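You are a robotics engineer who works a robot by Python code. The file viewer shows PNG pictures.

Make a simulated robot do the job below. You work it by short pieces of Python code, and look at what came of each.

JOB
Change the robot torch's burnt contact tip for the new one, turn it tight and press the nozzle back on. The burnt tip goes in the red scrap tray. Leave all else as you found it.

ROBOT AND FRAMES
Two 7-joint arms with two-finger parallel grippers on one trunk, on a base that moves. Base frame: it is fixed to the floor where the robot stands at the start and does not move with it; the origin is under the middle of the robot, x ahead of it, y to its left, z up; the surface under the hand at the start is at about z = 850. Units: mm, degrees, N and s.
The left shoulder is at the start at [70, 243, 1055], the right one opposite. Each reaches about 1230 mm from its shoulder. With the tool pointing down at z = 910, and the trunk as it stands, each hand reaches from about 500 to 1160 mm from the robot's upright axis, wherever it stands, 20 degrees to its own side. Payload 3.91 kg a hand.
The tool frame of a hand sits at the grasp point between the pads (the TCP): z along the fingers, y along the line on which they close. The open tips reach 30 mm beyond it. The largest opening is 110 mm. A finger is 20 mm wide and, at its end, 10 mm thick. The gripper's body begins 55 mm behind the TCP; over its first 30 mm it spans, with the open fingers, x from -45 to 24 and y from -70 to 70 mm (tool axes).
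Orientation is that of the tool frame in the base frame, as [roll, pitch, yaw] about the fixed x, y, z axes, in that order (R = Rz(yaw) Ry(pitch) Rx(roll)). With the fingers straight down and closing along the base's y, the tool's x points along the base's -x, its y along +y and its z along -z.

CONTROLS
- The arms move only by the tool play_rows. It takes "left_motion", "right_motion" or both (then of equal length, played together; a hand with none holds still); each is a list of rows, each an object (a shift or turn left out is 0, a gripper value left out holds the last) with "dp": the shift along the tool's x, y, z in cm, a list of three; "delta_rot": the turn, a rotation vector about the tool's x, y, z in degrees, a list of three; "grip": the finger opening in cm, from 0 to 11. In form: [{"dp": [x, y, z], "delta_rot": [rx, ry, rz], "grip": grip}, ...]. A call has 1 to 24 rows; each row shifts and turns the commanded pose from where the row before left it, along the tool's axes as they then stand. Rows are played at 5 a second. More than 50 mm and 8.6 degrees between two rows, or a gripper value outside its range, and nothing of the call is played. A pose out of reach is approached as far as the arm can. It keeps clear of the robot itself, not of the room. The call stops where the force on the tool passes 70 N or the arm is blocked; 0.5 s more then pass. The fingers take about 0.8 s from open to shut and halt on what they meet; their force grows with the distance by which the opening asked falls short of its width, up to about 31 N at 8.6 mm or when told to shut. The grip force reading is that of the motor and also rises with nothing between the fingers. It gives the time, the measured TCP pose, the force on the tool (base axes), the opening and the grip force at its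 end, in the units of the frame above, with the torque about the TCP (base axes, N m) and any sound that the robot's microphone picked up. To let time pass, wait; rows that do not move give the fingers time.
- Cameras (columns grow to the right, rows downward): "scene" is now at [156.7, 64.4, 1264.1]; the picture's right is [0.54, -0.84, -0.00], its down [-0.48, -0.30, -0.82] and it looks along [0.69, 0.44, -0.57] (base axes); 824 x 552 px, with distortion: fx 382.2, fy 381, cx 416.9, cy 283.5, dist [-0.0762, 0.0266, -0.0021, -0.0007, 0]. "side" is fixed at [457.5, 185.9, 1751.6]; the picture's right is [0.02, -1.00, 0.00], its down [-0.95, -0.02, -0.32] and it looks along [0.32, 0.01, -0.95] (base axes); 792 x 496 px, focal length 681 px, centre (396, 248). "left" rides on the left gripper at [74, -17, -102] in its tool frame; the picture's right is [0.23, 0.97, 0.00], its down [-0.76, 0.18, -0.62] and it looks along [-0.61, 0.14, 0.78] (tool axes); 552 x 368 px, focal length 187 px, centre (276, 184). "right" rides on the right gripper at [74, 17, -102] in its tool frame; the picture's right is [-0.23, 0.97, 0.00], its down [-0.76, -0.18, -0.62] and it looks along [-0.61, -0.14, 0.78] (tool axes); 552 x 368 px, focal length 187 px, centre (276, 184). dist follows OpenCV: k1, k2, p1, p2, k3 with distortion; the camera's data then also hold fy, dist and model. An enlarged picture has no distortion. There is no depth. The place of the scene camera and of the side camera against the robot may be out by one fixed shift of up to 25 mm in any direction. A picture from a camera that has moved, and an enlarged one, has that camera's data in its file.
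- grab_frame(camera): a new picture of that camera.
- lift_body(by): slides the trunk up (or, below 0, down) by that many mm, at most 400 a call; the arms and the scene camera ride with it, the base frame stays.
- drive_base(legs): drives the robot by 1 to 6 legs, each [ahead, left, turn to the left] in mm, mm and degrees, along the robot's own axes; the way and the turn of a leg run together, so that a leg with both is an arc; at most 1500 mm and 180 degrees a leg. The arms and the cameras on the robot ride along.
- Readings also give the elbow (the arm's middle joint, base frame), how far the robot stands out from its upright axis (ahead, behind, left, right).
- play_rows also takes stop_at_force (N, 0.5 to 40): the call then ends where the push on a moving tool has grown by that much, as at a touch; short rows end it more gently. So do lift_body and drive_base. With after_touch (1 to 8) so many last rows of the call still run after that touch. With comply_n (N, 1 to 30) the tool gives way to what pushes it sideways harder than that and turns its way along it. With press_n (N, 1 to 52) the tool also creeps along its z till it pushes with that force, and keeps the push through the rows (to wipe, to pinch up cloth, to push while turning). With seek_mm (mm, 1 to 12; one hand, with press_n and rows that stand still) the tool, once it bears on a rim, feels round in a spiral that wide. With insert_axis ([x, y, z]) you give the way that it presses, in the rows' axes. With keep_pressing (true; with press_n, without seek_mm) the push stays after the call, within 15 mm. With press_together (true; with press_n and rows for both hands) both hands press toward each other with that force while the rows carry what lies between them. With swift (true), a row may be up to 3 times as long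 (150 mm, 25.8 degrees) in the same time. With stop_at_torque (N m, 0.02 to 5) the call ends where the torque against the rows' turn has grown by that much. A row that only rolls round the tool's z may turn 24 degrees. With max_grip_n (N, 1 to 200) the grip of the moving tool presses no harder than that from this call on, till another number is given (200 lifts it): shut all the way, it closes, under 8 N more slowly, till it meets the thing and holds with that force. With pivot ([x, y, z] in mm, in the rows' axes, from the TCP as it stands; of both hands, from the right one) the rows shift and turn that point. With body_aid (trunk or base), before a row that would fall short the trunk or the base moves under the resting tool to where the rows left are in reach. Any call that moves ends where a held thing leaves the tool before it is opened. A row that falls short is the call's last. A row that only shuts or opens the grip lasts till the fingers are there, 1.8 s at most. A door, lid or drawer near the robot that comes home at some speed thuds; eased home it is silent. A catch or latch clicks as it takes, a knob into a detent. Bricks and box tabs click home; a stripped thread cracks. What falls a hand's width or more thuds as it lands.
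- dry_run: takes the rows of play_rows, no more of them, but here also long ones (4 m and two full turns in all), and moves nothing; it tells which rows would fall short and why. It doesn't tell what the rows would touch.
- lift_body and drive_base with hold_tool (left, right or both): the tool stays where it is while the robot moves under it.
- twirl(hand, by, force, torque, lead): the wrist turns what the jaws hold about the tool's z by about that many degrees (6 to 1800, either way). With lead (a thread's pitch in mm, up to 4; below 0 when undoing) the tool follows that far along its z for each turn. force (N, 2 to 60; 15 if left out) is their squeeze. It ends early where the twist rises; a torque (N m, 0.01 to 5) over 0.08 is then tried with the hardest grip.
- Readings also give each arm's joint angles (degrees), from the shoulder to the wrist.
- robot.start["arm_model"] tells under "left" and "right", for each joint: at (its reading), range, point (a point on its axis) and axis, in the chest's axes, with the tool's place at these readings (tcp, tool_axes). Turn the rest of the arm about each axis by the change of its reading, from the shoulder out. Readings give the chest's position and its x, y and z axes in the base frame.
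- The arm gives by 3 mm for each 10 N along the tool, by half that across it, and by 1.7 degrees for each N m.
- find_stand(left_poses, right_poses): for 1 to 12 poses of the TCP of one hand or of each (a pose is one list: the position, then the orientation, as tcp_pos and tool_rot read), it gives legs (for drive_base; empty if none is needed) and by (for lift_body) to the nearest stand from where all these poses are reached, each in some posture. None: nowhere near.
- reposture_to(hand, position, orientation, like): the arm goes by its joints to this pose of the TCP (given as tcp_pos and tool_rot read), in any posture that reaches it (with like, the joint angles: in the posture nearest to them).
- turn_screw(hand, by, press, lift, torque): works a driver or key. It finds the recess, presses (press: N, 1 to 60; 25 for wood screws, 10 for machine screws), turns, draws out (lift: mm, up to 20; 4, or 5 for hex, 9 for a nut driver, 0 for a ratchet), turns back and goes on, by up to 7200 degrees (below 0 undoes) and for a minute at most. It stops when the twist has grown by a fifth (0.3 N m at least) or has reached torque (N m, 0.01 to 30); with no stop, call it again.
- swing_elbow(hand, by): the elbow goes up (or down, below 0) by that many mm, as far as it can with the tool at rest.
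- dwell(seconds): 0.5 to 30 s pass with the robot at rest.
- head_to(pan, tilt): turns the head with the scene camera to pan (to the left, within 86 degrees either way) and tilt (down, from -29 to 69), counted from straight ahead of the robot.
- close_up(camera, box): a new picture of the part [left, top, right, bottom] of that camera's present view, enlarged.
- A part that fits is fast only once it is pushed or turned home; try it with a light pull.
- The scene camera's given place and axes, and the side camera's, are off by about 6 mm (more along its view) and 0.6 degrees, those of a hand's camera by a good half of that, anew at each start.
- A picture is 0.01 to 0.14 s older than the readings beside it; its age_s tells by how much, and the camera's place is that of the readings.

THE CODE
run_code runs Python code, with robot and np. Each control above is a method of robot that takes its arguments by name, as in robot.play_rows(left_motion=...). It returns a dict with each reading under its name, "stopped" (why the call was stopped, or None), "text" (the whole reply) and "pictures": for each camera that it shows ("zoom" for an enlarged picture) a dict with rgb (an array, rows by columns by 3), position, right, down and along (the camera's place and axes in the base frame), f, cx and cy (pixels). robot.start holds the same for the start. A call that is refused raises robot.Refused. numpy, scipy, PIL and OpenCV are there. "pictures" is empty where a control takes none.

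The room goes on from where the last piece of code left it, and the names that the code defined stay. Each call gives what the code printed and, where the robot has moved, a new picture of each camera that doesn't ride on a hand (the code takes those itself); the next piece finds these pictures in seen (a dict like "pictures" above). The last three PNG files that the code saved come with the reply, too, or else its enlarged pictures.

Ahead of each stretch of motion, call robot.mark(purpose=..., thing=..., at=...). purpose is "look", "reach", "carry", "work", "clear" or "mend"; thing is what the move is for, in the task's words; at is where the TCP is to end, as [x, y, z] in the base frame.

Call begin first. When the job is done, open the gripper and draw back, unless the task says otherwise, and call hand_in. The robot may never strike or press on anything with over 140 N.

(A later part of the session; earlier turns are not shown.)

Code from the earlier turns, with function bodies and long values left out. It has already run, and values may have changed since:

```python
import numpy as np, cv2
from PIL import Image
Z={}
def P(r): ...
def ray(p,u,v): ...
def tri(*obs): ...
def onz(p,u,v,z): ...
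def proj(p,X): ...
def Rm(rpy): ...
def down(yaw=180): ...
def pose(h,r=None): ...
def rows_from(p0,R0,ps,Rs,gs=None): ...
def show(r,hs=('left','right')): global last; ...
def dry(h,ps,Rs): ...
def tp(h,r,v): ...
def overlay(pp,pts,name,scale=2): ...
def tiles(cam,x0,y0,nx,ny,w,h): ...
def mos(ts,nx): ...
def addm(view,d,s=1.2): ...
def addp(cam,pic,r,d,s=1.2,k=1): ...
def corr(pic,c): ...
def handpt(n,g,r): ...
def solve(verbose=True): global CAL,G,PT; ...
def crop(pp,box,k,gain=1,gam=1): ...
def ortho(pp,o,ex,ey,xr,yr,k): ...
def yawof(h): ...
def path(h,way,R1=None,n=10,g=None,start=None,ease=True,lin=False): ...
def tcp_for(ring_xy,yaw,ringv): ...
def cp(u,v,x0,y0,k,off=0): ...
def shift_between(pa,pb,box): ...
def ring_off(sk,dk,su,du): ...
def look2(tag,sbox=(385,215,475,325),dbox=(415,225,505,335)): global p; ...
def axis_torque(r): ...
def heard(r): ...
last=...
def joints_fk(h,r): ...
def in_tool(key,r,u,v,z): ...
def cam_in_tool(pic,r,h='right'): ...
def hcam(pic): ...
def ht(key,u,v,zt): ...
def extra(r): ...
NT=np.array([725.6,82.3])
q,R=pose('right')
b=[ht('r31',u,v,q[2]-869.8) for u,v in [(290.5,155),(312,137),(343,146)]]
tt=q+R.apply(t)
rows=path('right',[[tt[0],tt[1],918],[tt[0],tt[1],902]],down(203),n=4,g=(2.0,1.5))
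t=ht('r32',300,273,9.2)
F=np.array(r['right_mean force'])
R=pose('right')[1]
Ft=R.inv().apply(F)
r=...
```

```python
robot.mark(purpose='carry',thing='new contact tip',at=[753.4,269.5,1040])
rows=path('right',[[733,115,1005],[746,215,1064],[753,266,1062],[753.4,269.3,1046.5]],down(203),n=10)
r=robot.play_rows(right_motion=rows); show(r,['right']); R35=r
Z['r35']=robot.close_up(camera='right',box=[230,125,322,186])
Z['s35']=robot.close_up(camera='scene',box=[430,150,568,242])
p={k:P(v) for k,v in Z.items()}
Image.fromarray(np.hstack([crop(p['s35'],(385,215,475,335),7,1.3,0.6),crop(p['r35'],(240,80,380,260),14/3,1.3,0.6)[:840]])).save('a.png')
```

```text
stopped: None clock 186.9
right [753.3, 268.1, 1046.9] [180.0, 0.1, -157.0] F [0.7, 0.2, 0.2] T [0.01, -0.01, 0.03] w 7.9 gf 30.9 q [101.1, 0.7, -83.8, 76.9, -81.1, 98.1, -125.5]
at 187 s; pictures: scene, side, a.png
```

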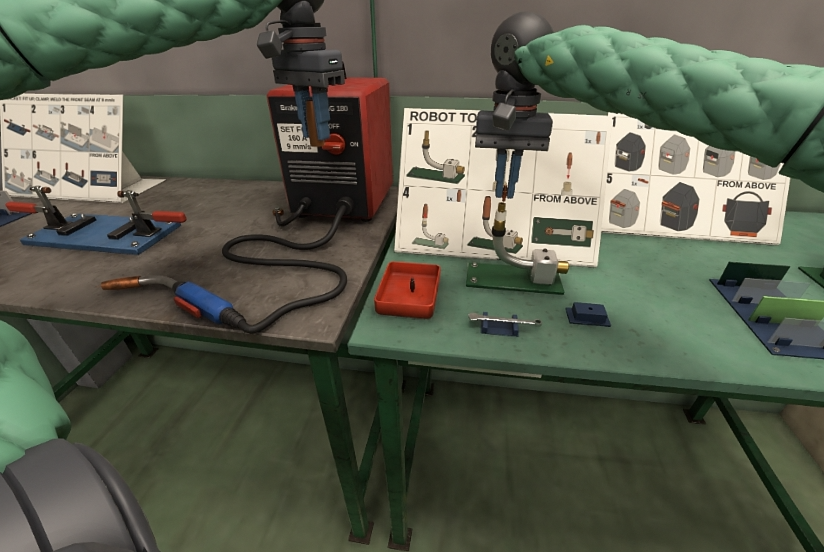

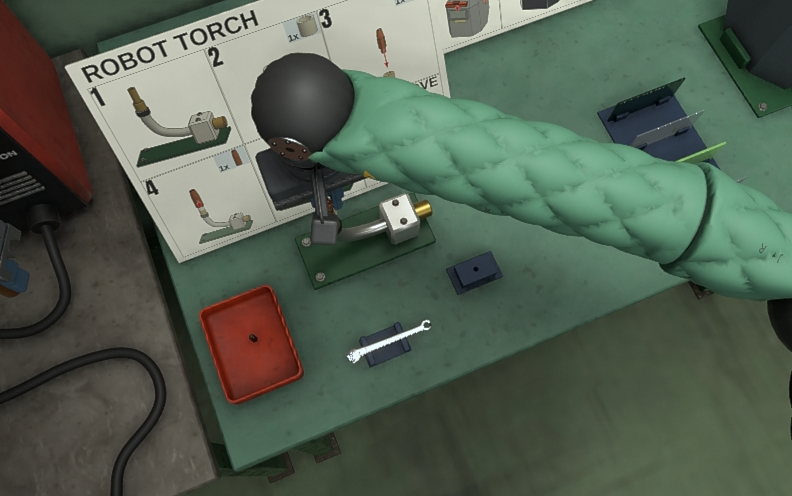

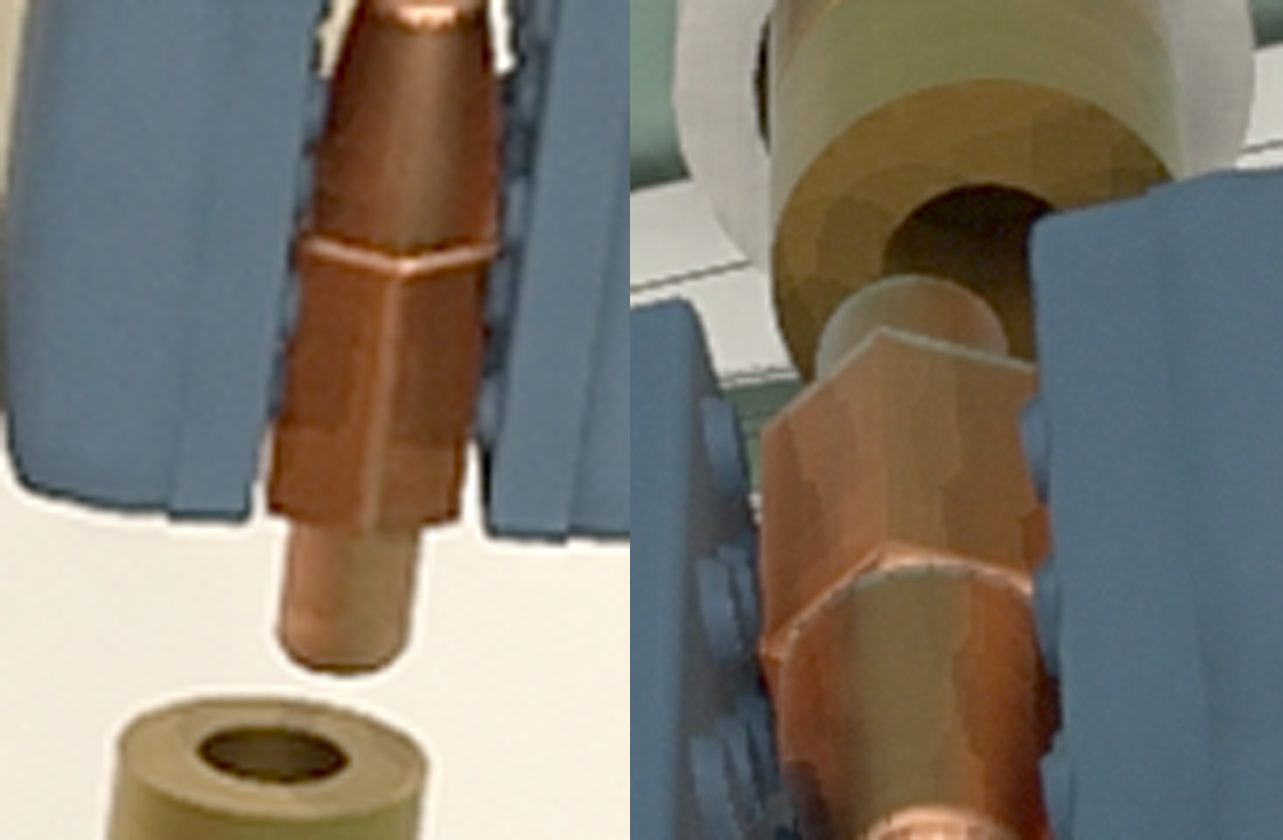

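```python
def hcam_base(pic,r):
    c=hcam(pic); q,R=pose('right',r); c=dict(c); c['position']=q+R.apply(c['position'])
    for k in('right','down','along'): c[k]=R.apply(c[k])
    return c
cs=corr(p['s35'],CAL['scene']); ch=hcam_base(p['r35'],R35)
k=14/3
hole=tri((cs,*cp(273,753,385,215,7)),(ch,*cp(984,281,240,80,k,630)))
end=tri((cs,*cp(343,641,385,215,7)),(ch,*cp(910.5,364,240,80,k,630)))
q,R=pose('right'); print(hole,end,'delta',hole[0]-end[0],'tool',R.inv().apply(hole[0]-end[0]).round(2),'end in tool',R.inv().apply(end[0]-q).round(2))
```

```text
(array([ 752.9,  269.8, 1003.8]), [0.6, 0.6]) (array([ 753.1,  267.5, 1009.2]), [0.6, 0.6]) delta [-0.2  2.3 -5.4] tool [-0.71  2.2   5.4 ] end in tool [ 0.48 -0.47 37.7 ]
at 187 s; pictures: none, as the robot has not moved
```

```python
q,R=pose('right')
ps=[q+[-0.1,1.3,-1.5],q+[-0.2,2.0,-3],q+[-0.2,2.0,-4.2]]
r=robot.play_rows(right_motion=rows_from(q,R,ps,[R]*3),stop_at_force=3); show(r,['right']); R36=r
def look3(tag):
    global p
    Z['r'+tag]=robot.close_up(camera='right',box=[230,125,322,186])
    Z['s'+tag]=robot.close_up(camera='scene',box=[430,150,568,242])
    p={k:P(v) for k,v in Z.items()}
    Image.fromarray(np.hstack([crop(p['s'+tag],(385,215,475,335),7,1.3,0.6),crop(p['r'+tag],(240,80,380,260),14/3,1.3,0.6)[:840]])).save('a.png')
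look3('36')
```

```text
stopped: None clock 187.8
right [752.5, 271.0, 1043.0] [180.0, 0.1, -157.0] F [-0.8, 0.5, -0.1] T [0.0, 0.02, 0.0] w 7.9 gf 31.0 q [100.9, 0.4, -83.9, 77.0, -81.2, 97.9, -125.3]
at 188 s; pictures: scene, side, a.png
```

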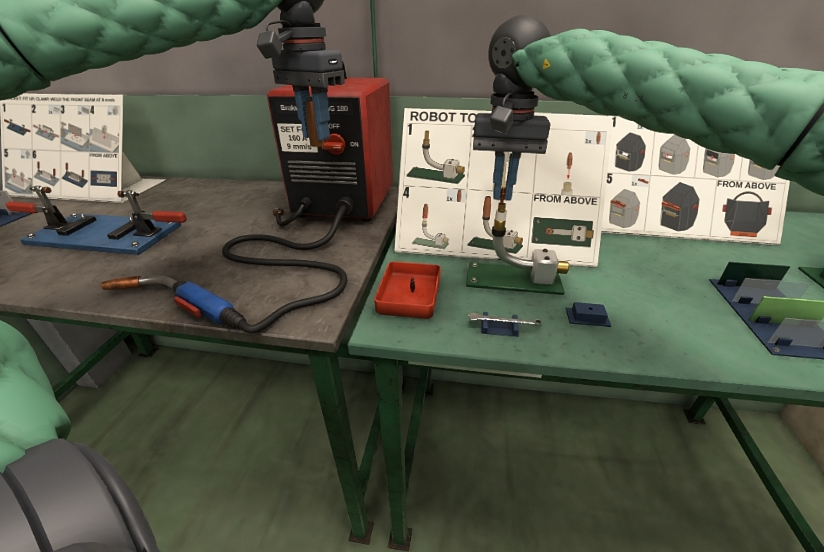

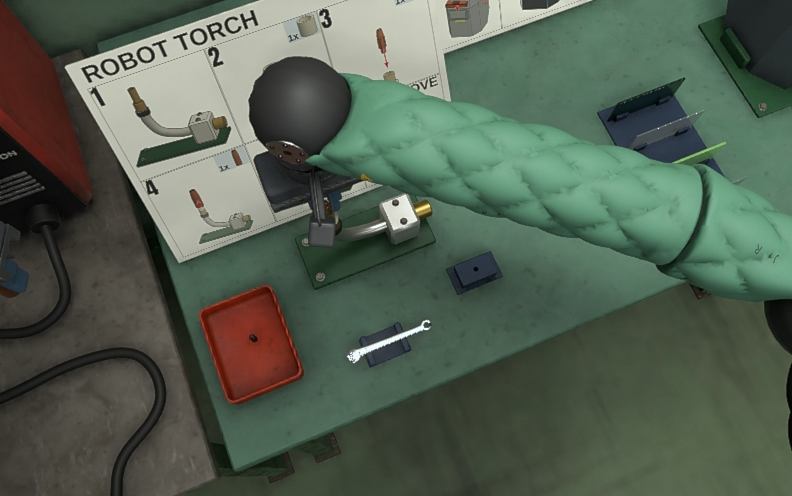

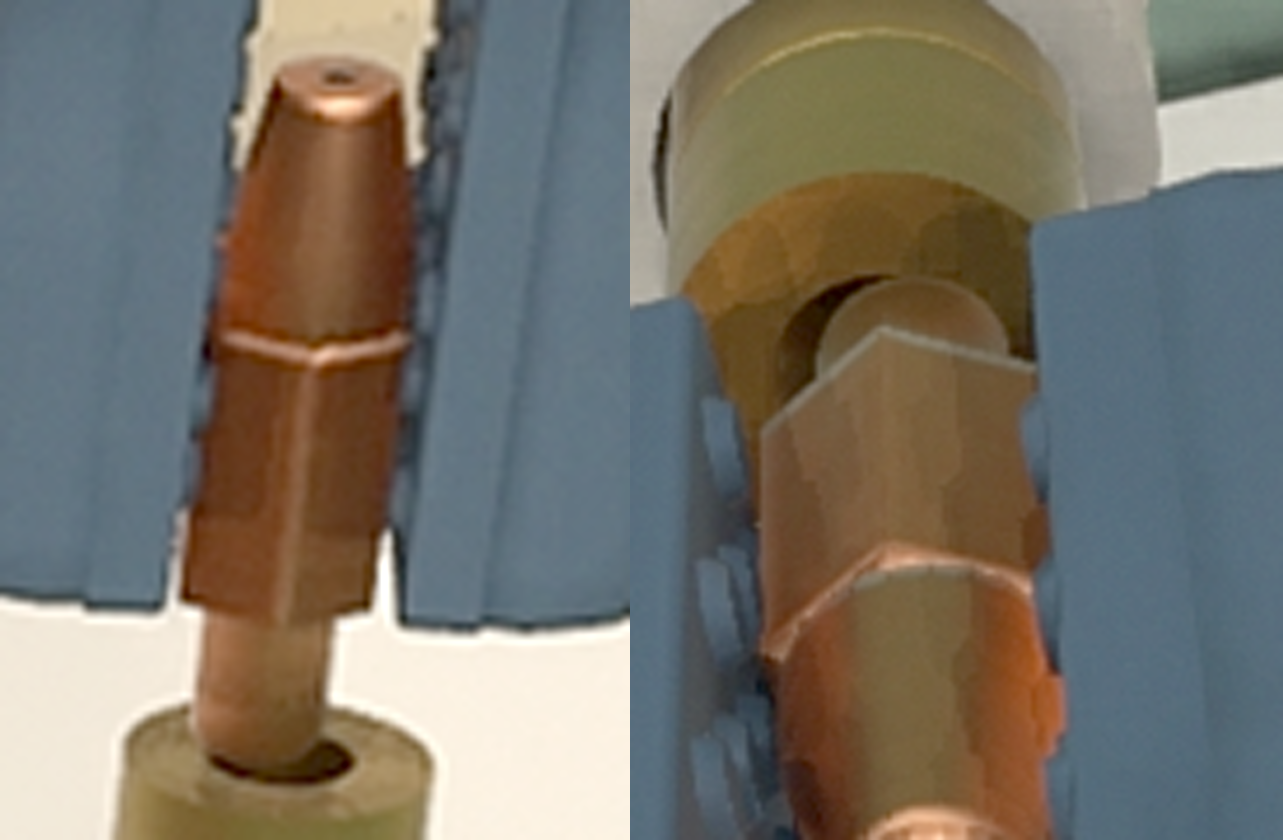

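```python
cs=corr(p['s36'],CAL['scene']); ch=hcam_base(p['r36'],R36)
hole=tri((cs,*cp(280,755,385,215,7)),(ch,*cp(881,373,240,80,k,630)))
end=tri((cs,*cp(259,734,385,215,7)),(ch,*cp(910.5,366,240,80,k,630)))
q,R=pose('right'); dt=R.inv().apply(hole[0]-end[0]); print(hole,end,'tool',dt.round(2))
robot.mark(purpose='work',thing='new contact tip',at=[753,270,1036])
r=robot.play_rows(right_motion=[{'dp':[dt[0]*0.08,dt[1]*0.08,0.0]},{'dp':[0,0,0.08]},{'dp':[0,0,0.08]},{'dp':[0,0,0.08]},{'dp':[0,0,0.08]},{'dp':[0,0,0.06]}],stop_at_force=3); show(r,['right']); print(heard(r)); R37=r
look3('37')
```

```text
(array([ 753.7,  269.9, 1003.4]), [0.4, 0.4]) (array([ 752.7,  270.6, 1004.6]), [0.4, 0.4]) tool [-0.64 -1.04  1.2 ]
stopped: stopped in row 6 (right hand): the force on the tool changed by as much as was asked; the commanded pose now lies on the row's line, as far along as the tool got clock 189.5
right [753.5, 270.5, 1039.0] [180.0, 0.1, -157.0] F [2.1, 0.3, -0.4] T [-0.03, -0.04, 0.04] w 7.9 gf 31.1 q [100.7, 0.5, -84.0, 77.1, -81.4, 97.7, -125.4]
[]
at 190 s; pictures: scene, side, a.png
```

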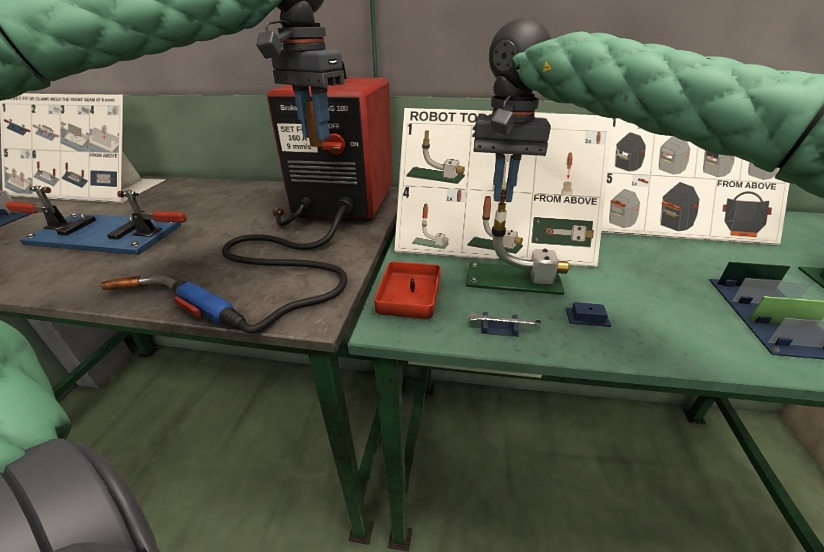

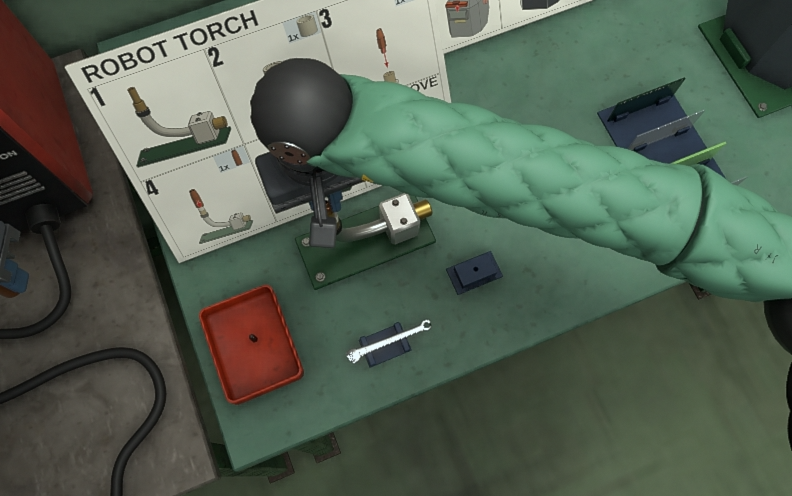

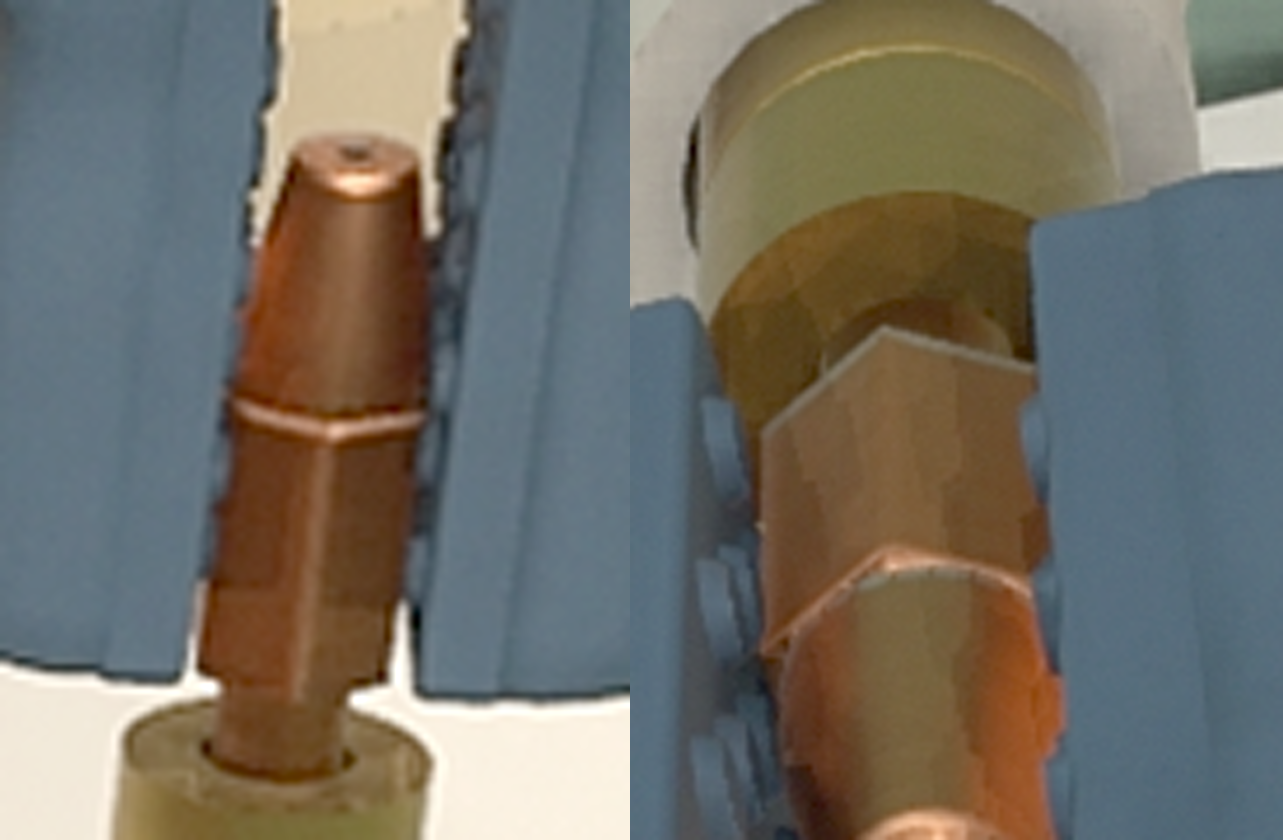

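```python
q,R=pose('right'); Ft=R.inv().apply(np.array(last['right_contact_force']))
rows=[{'dp':[Ft[0]*0.015,Ft[1]*0.015,0]},{},{}]+[{'delta_rot':[0,0,a]} for a in [8,14]+[19.6]*10+[14,8]]
r=robot.play_rows(right_motion=rows,press_n=4,stop_at_torque=0.12); show(r,['right']); print(extra(r)); R38=r
look3('38')
```

```text
stopped: None clock 193.8
right [752.4, 269.4, 1038.9] [-180.0, 0.0, -37.0] F [-4.4, -2.1, 5.5] T [-0.1, 0.18, -0.05] w 7.4 gf 30.6 q [110.5, 0.4, -97.4, 77.1, -68.8, 87.4, 111.9]
["right joints allow a turn about the tool's z of: [80.0, -280.0]"]
at 194 s; pictures: scene, side, a.png
```

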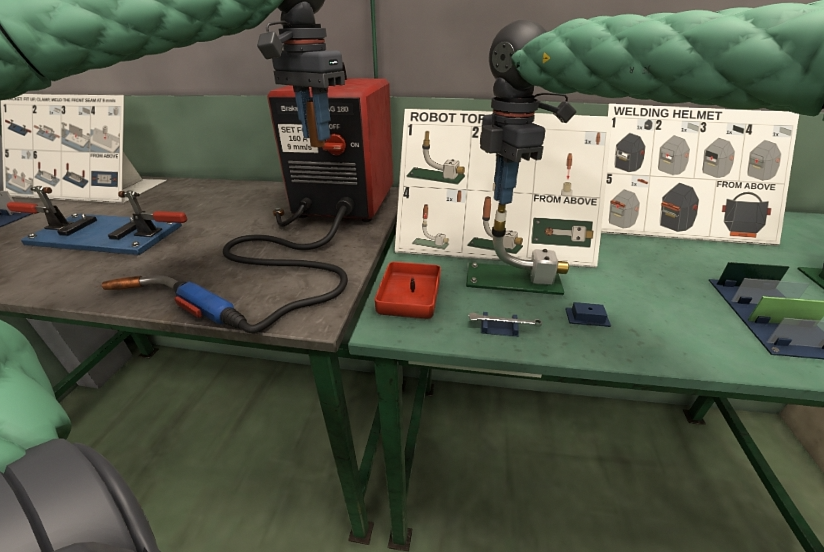

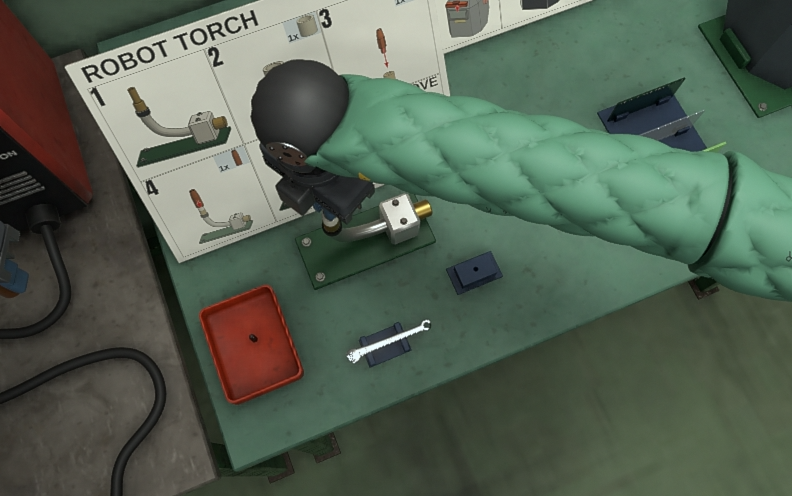

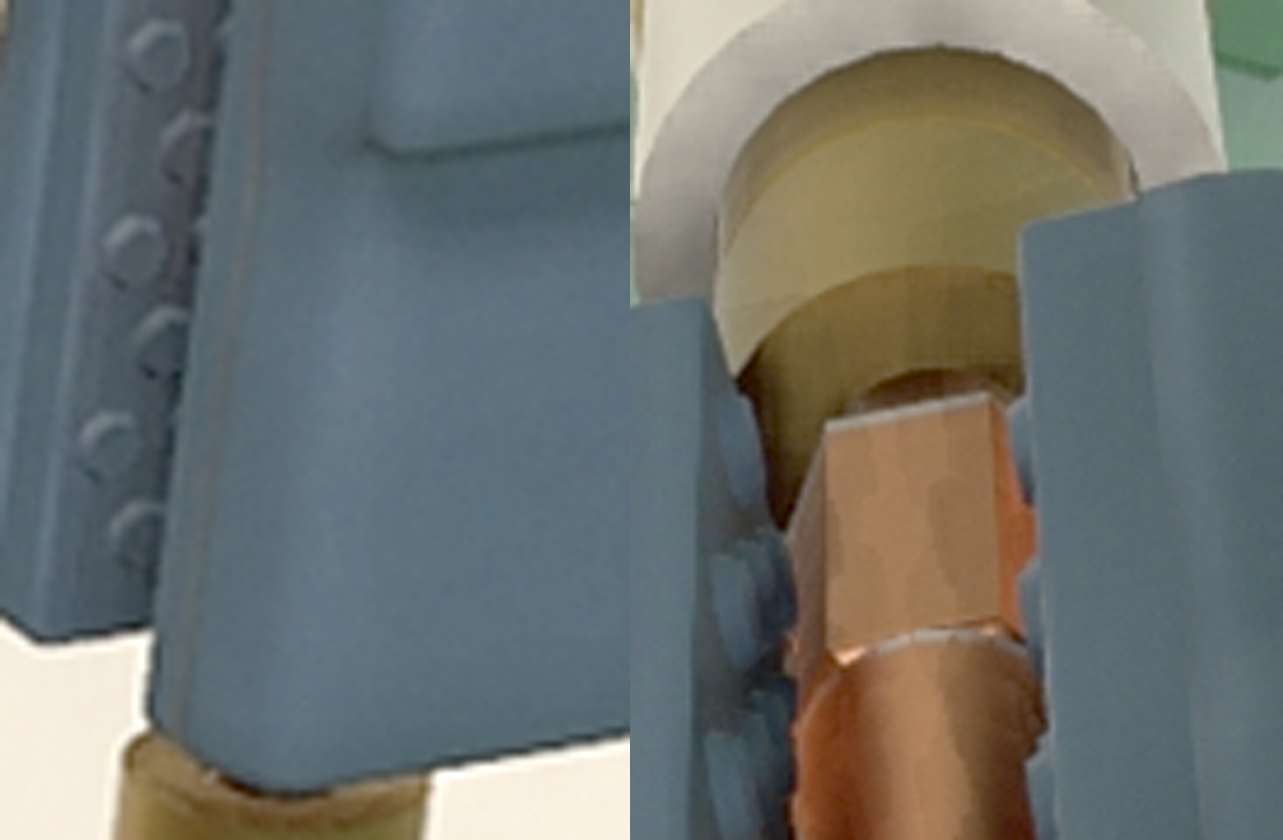

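```python
Image.fromarray(np.hstack([crop(p['r37'],(230,90,390,320),4,1.3,0.6),crop(p['r38'],(230,90,390,320),4,1.3,0.6)])).save('a.png')
Image.fromarray(p['s38']['rgb']).save('b.png')
Z['l38']=robot.grab_frame(camera='left'); Image.fromarray(P(Z['l38'])['rgb']).save('c.png')
```

```text
at 194 s; pictures: a.png, b.png, c.png
```

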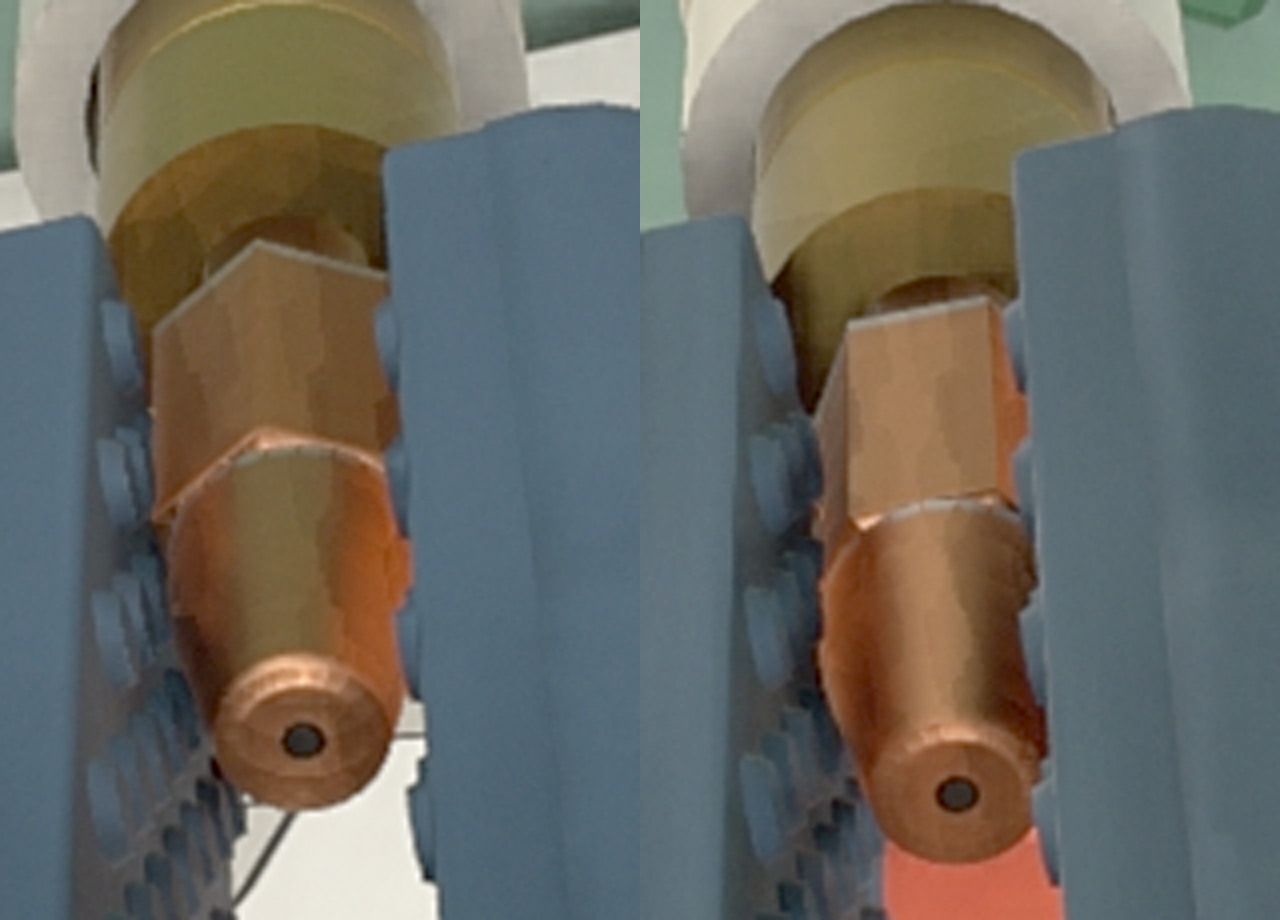

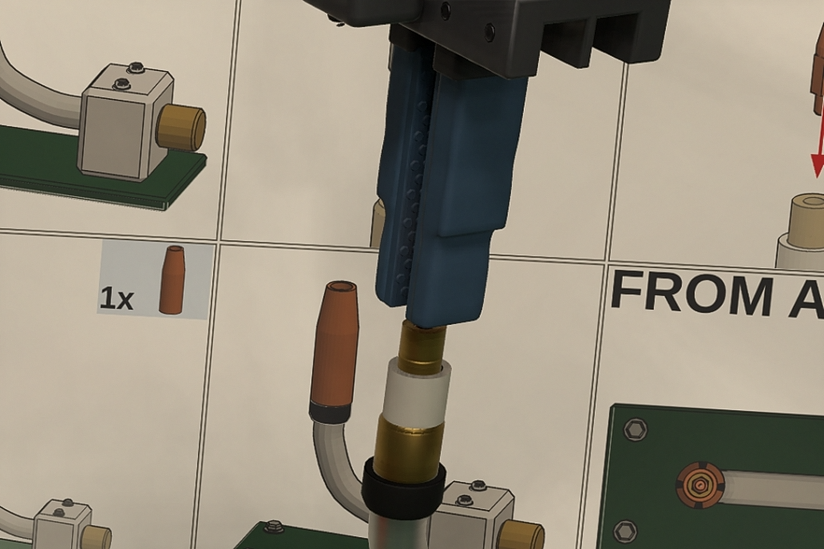

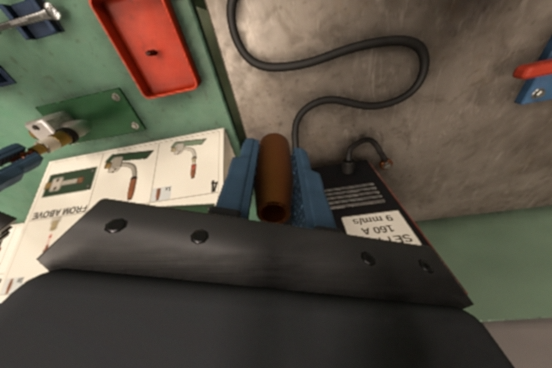

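```python
robot.mark(purpose='work',thing='new contact tip',at=[752.7,269.3,1036.5])
rows=[{'grip':1.6},{'dp':[-0.1,0.065,-0.08],'delta_rot':[0,0,-8]}]+[{'delta_rot':[0,0,-a]} for a in [18]+[23]*7+[15,8]]
r=robot.play_rows(right_motion=rows); show(r,['right']); print(extra(r)); R39=r
look3('39')
Image.fromarray(np.hstack([crop(p['s39'],(385,215,475,335),7,1.3,0.6),crop(p['r39'],(230,100,390,310),4,1.3,0.6)])).save('a.png')
```

```text
stopped: None clock 197.7
right [752.1, 269.5, 1038.0] [179.9, 0.1, 173.3] F [0.4, 0.2, -0.4] T [-0.02, 0.02, -0.01] w 16.1 gf 0.1 q [100.9, 0.6, -84.3, 77.2, -81.1, 97.4, -95.6]
["right joints allow a turn about the tool's z of: [290.0, -70.0]"]
at 198 s; pictures: scene, side, a.png
```

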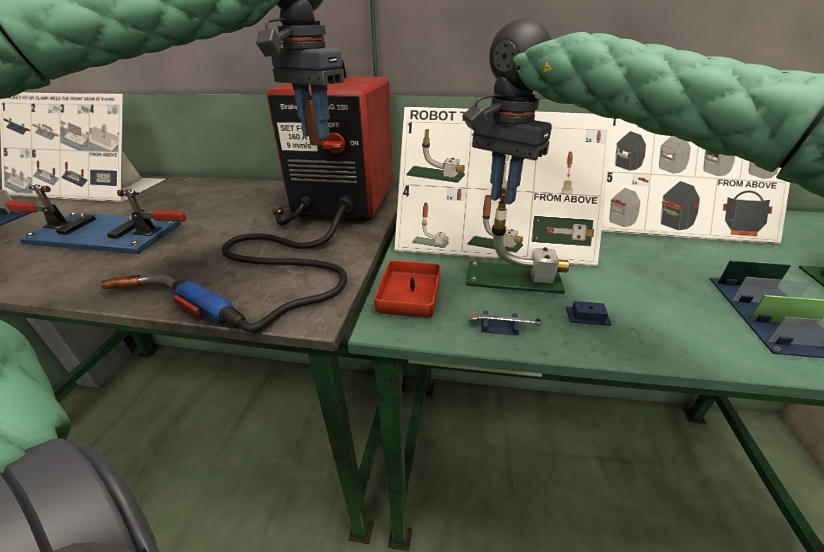

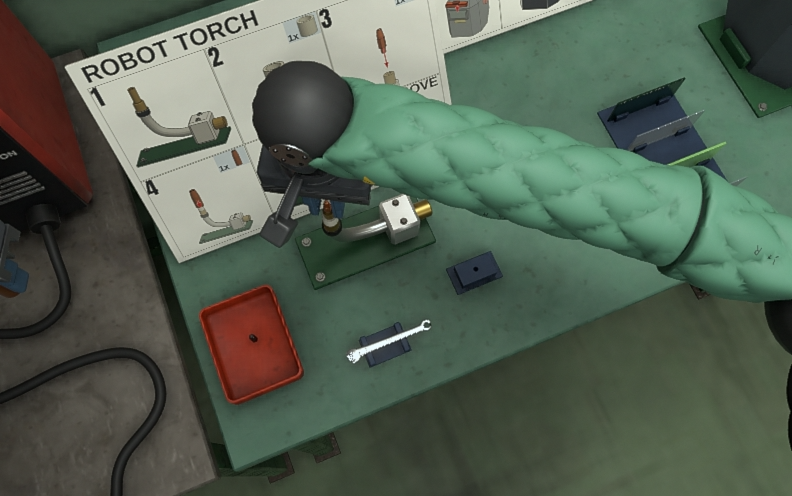

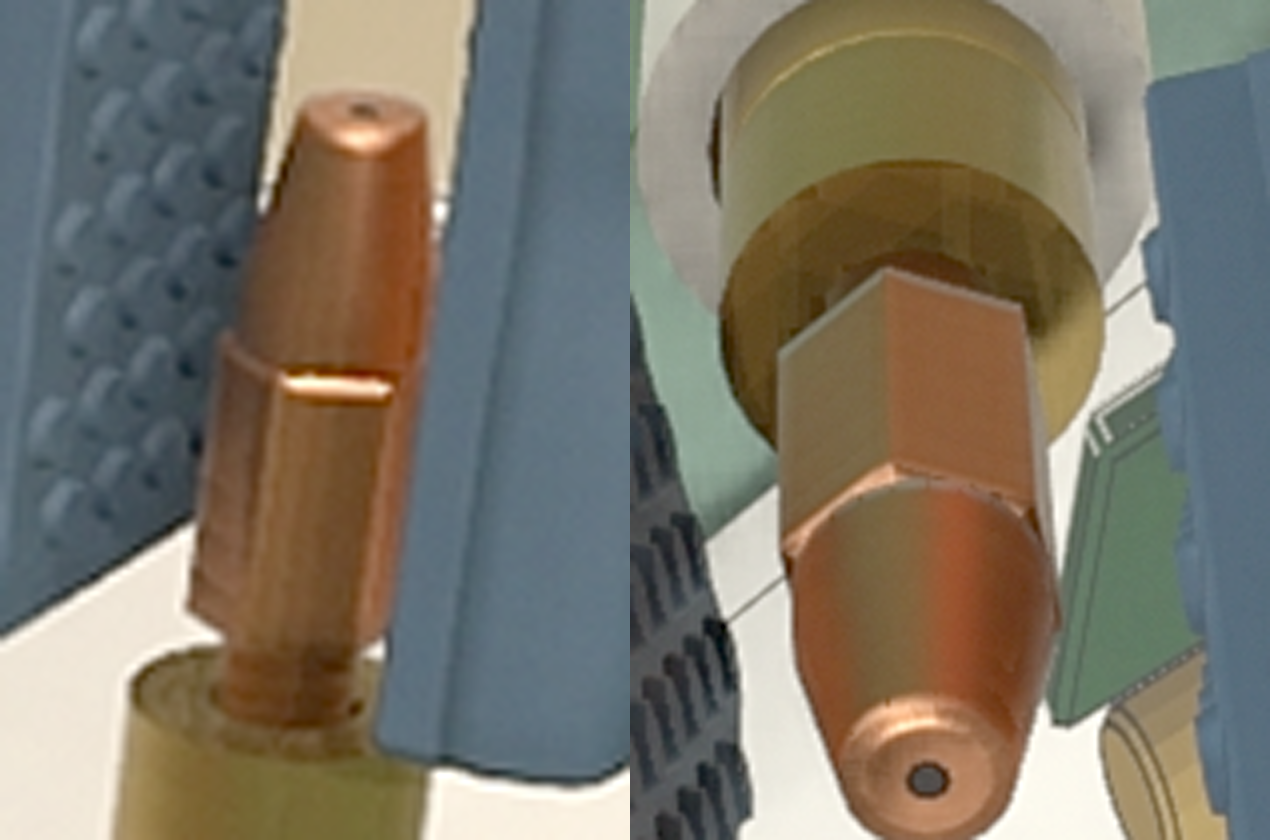

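```python
t=ht('r39',304.5,294.5,8.6); hc=ht('r39',230+(912-630)/4,100+335/4,34.6); print(t,hc)
d=np.clip(np.array([t[0]+0.6,t[1]-0.2])*0.07,-0.1,0.1)
r=robot.play_rows(right_motion=[{'dp':[d[0],d[1],-0.1]}]); show(r,['right'])
r=robot.twirl(hand='right',by=1500,force=15,lead=1.0); show(r,['right']); print(extra(r)); R40=r
look3('40')
Image.fromarray(np.hstack([crop(p['s40'],(385,215,475,335),7,1.3,0.6),crop(p['r40'],(230,100,390,310),4,1.3,0.6)])).save('a.png')
Z['l40']=robot.close_up(camera='left',box=[0,110,92,171]); Image.fromarray(P(Z['l40'])['rgb']).save('b.png')
```

```text
[-1.7  -0.26  8.6 ] [-1.77 -0.34 34.6 ]
stopped: None clock 198.3
right [751.8, 271.0, 1038.2] [179.7, 0.0, 173.1] F [0.7, -0.6, -0.1] T [-0.01, 0.04, 0.02] w 16.1 gf 0.1 q [101.0, 0.7, -84.2, 77.1, -81.0, 97.5, -95.5]
stopped: None clock 276.4
right [750.2, 270.5, 1035.9] [179.6, -0.4, 8.5] F [-0.1, -0.9, -0.2] T [0.01, -0.04, 0.0] w 15.4 gf 0.2 q [103.3, 0.8, -87.6, 77.5, -78.3, 95.0, 69.0]
['fingers rolled: 1304.0', 'strokes: 10']
at 276 s; pictures: scene, side, a.png, b.png
```

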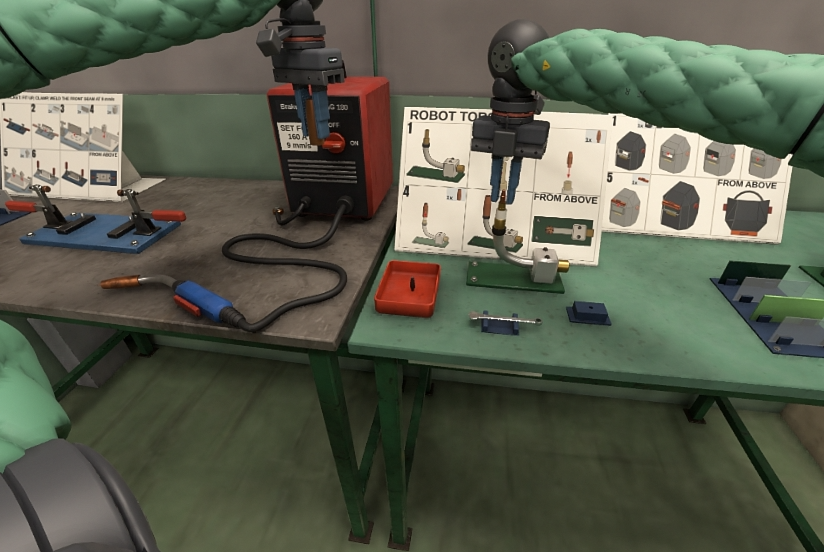

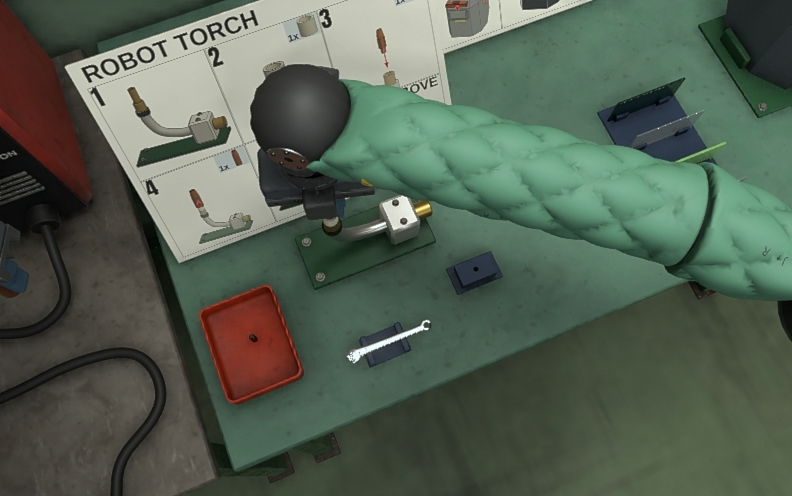

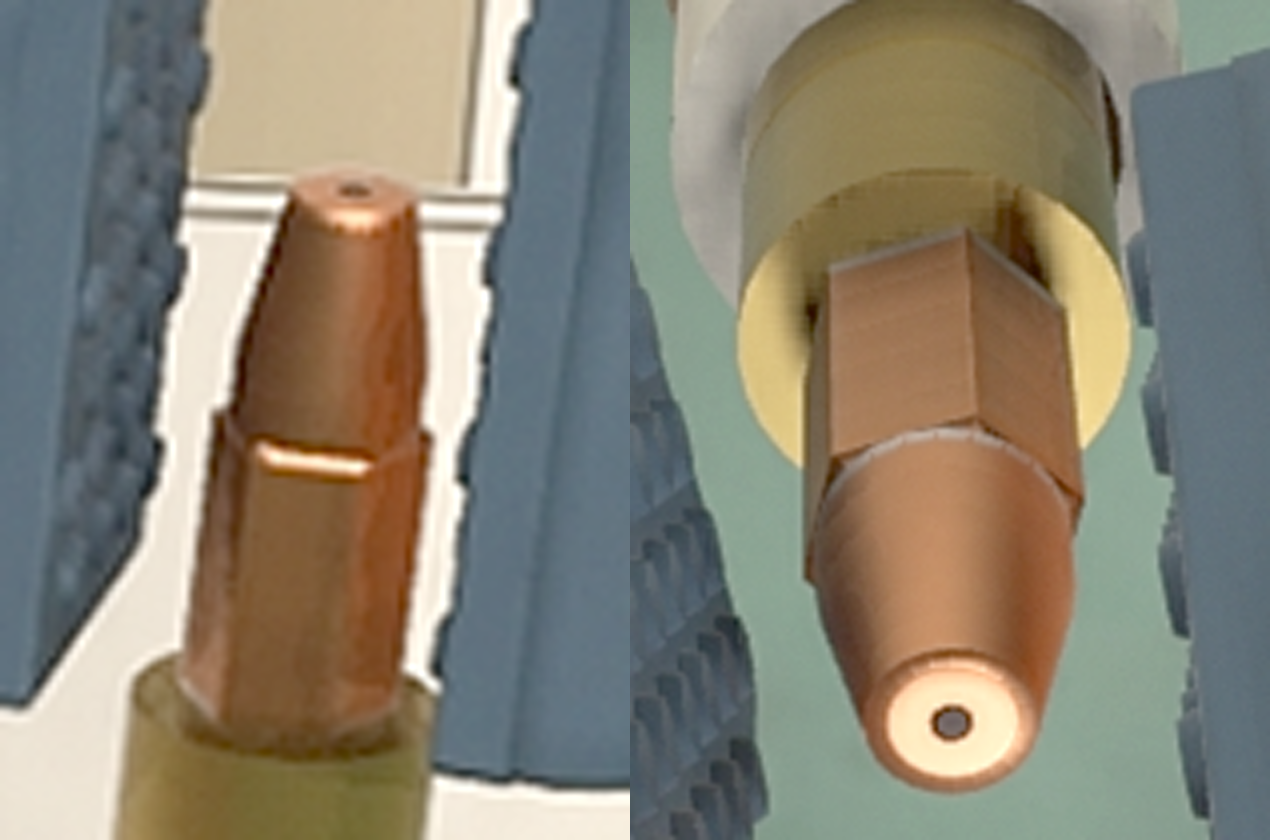

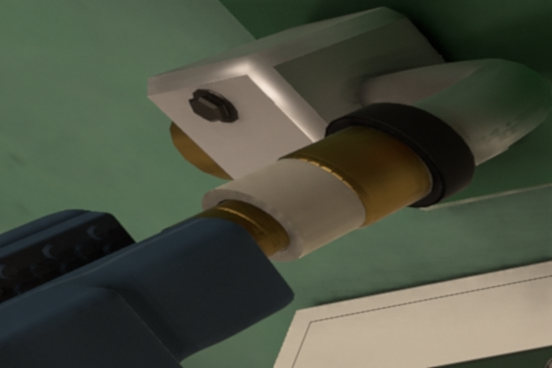

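```python
t=ht('r40',310,280.3,9.4); print(t)
rows=[{'dp':[(t[0]+0.5)*0.08,(t[1]-0.2)*0.08,0],'grip':0},{'grip':0}]+[{'delta_rot':[0,0,a]} for a in (4,6,8,8,8,8,8,8,8)]
r=robot.play_rows(right_motion=rows,stop_at_torque=0.1); show(r,['right']); print(extra(r)); R41=r
look3('41')
Image.fromarray(np.hstack([crop(p['s41'],(385,215,475,335),7,1.3,0.6),crop(p['r41'],(230,100,390,310),4,1.3,0.6)])).save('a.png')
```

```text
[-0.41  0.69  9.4 ]
stopped: stopped in row 4 (right hand): the torque grew by the amount asked; the commanded pose is now the measured one clock 278.0
right [750.6, 270.2, 1036.1] [179.8, -0.6, 8.0] F [0.4, -0.9, -0.1] T [0.01, -0.03, 0.01] w 7.2 gf 30.7 q [103.4, 0.9, -87.7, 77.7, -78.5, 94.8, 69.6]
["right joints allow a turn about the tool's z of: [130.0, -240.0]", 'stopped in row 4 (right hand): the torque grew by the amount asked; the commanded pose is now the measured one']
at 278 s; pictures: scene, side, a.png
```

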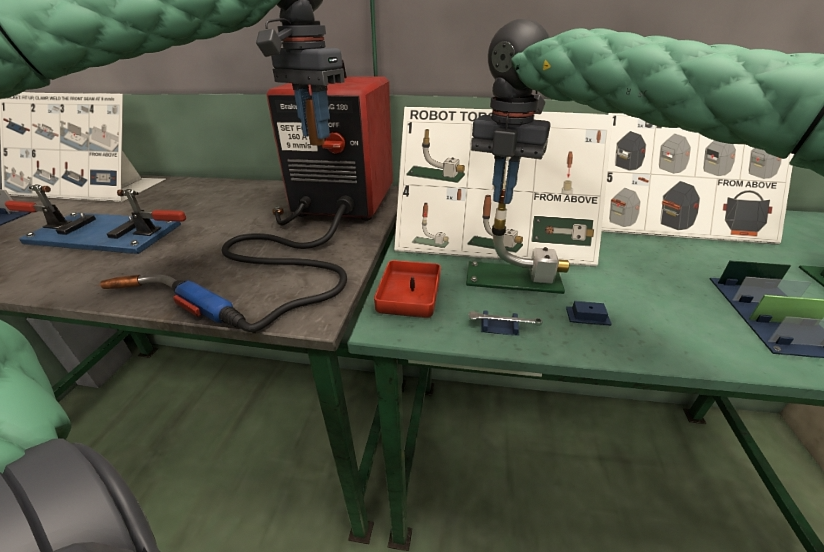

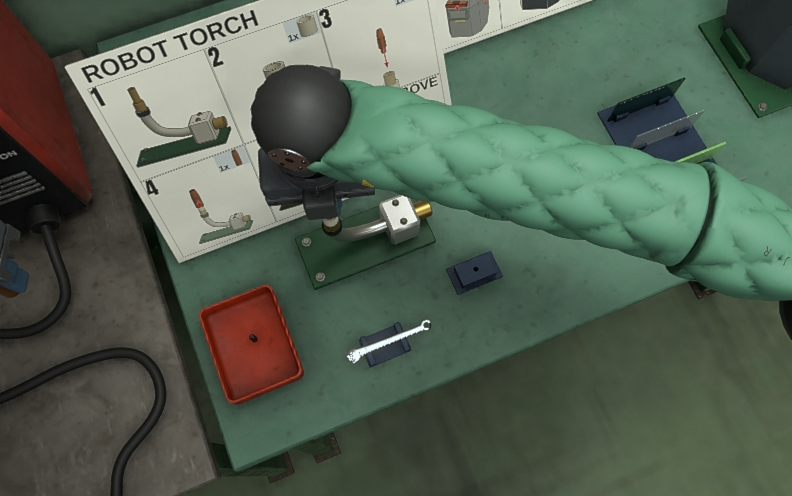

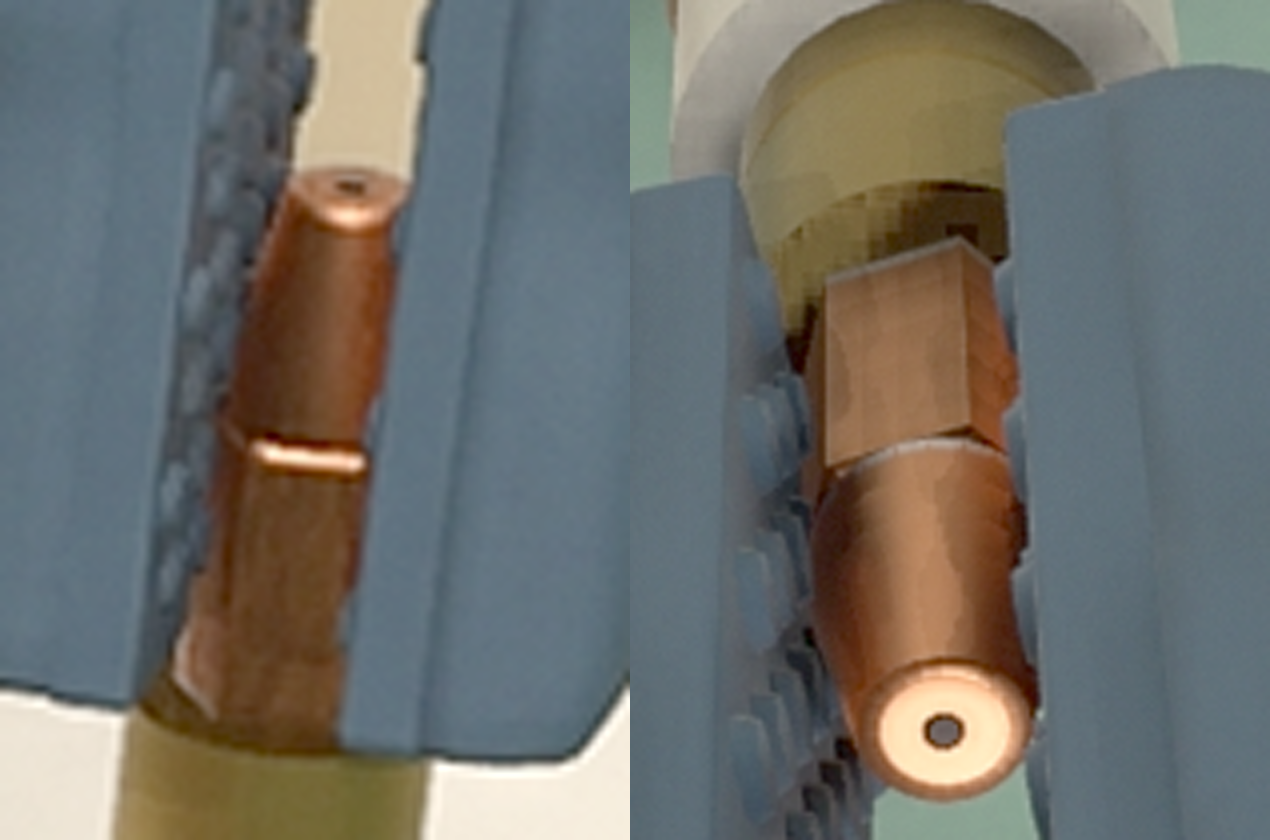

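```python
q,R=pose('right')
a=ht('r41',230+(826-630)/4,100+283/4,32);b=ht('r41',230+(960-630)/4,100+239/4,32)
e=R.apply(b-a);HEX=np.degrees(np.arctan2(e[1],e[0]))%60; print('hex corner azimuth',HEX,np.linalg.norm(e))
robot.mark(purpose='reach',thing='8 mm spanner',at=[624.4,202.9,892.7])
rows=[{'grip':2.0},{'dp':[0,0,-1.2]},{'dp':[0,0,-2.0]}]
rows+=path('right',[[715,250,1072],[652,218,1012],[626,204,945],[624.4,202.9,910]],down(113.2),n=13,start=(q+R.apply([0,0,-32]),R),lin=True)
r=robot.play_rows(right_motion=rows); show(r,['right']); R42=r
Z['r42']=robot.close_up(camera='right',box=[184,90,368,213])
Z['s42']=robot.close_up(camera='scene',box=[430,270,568,362])
Z['sd42']=robot.close_up(camera='side',box=[250,160,382,243])
```

```text
hex corner azimuth 45.13784005321739 4.666186880098138
stopped: None clock 281.9
right [625.1, 201.5, 909.2] [180.0, 0.2, 113.3] F [0.8, 0.4, -0.2] T [0.01, -0.03, 0.01] w 20.0 gf 0.0 q [92.8, 10.3, -87.2, 103.5, -87.3, 92.5, -19.9]
at 282 s; pictures: scene, side, 227_zoom.png, 228_zoom.png, 229_zoom.png
```

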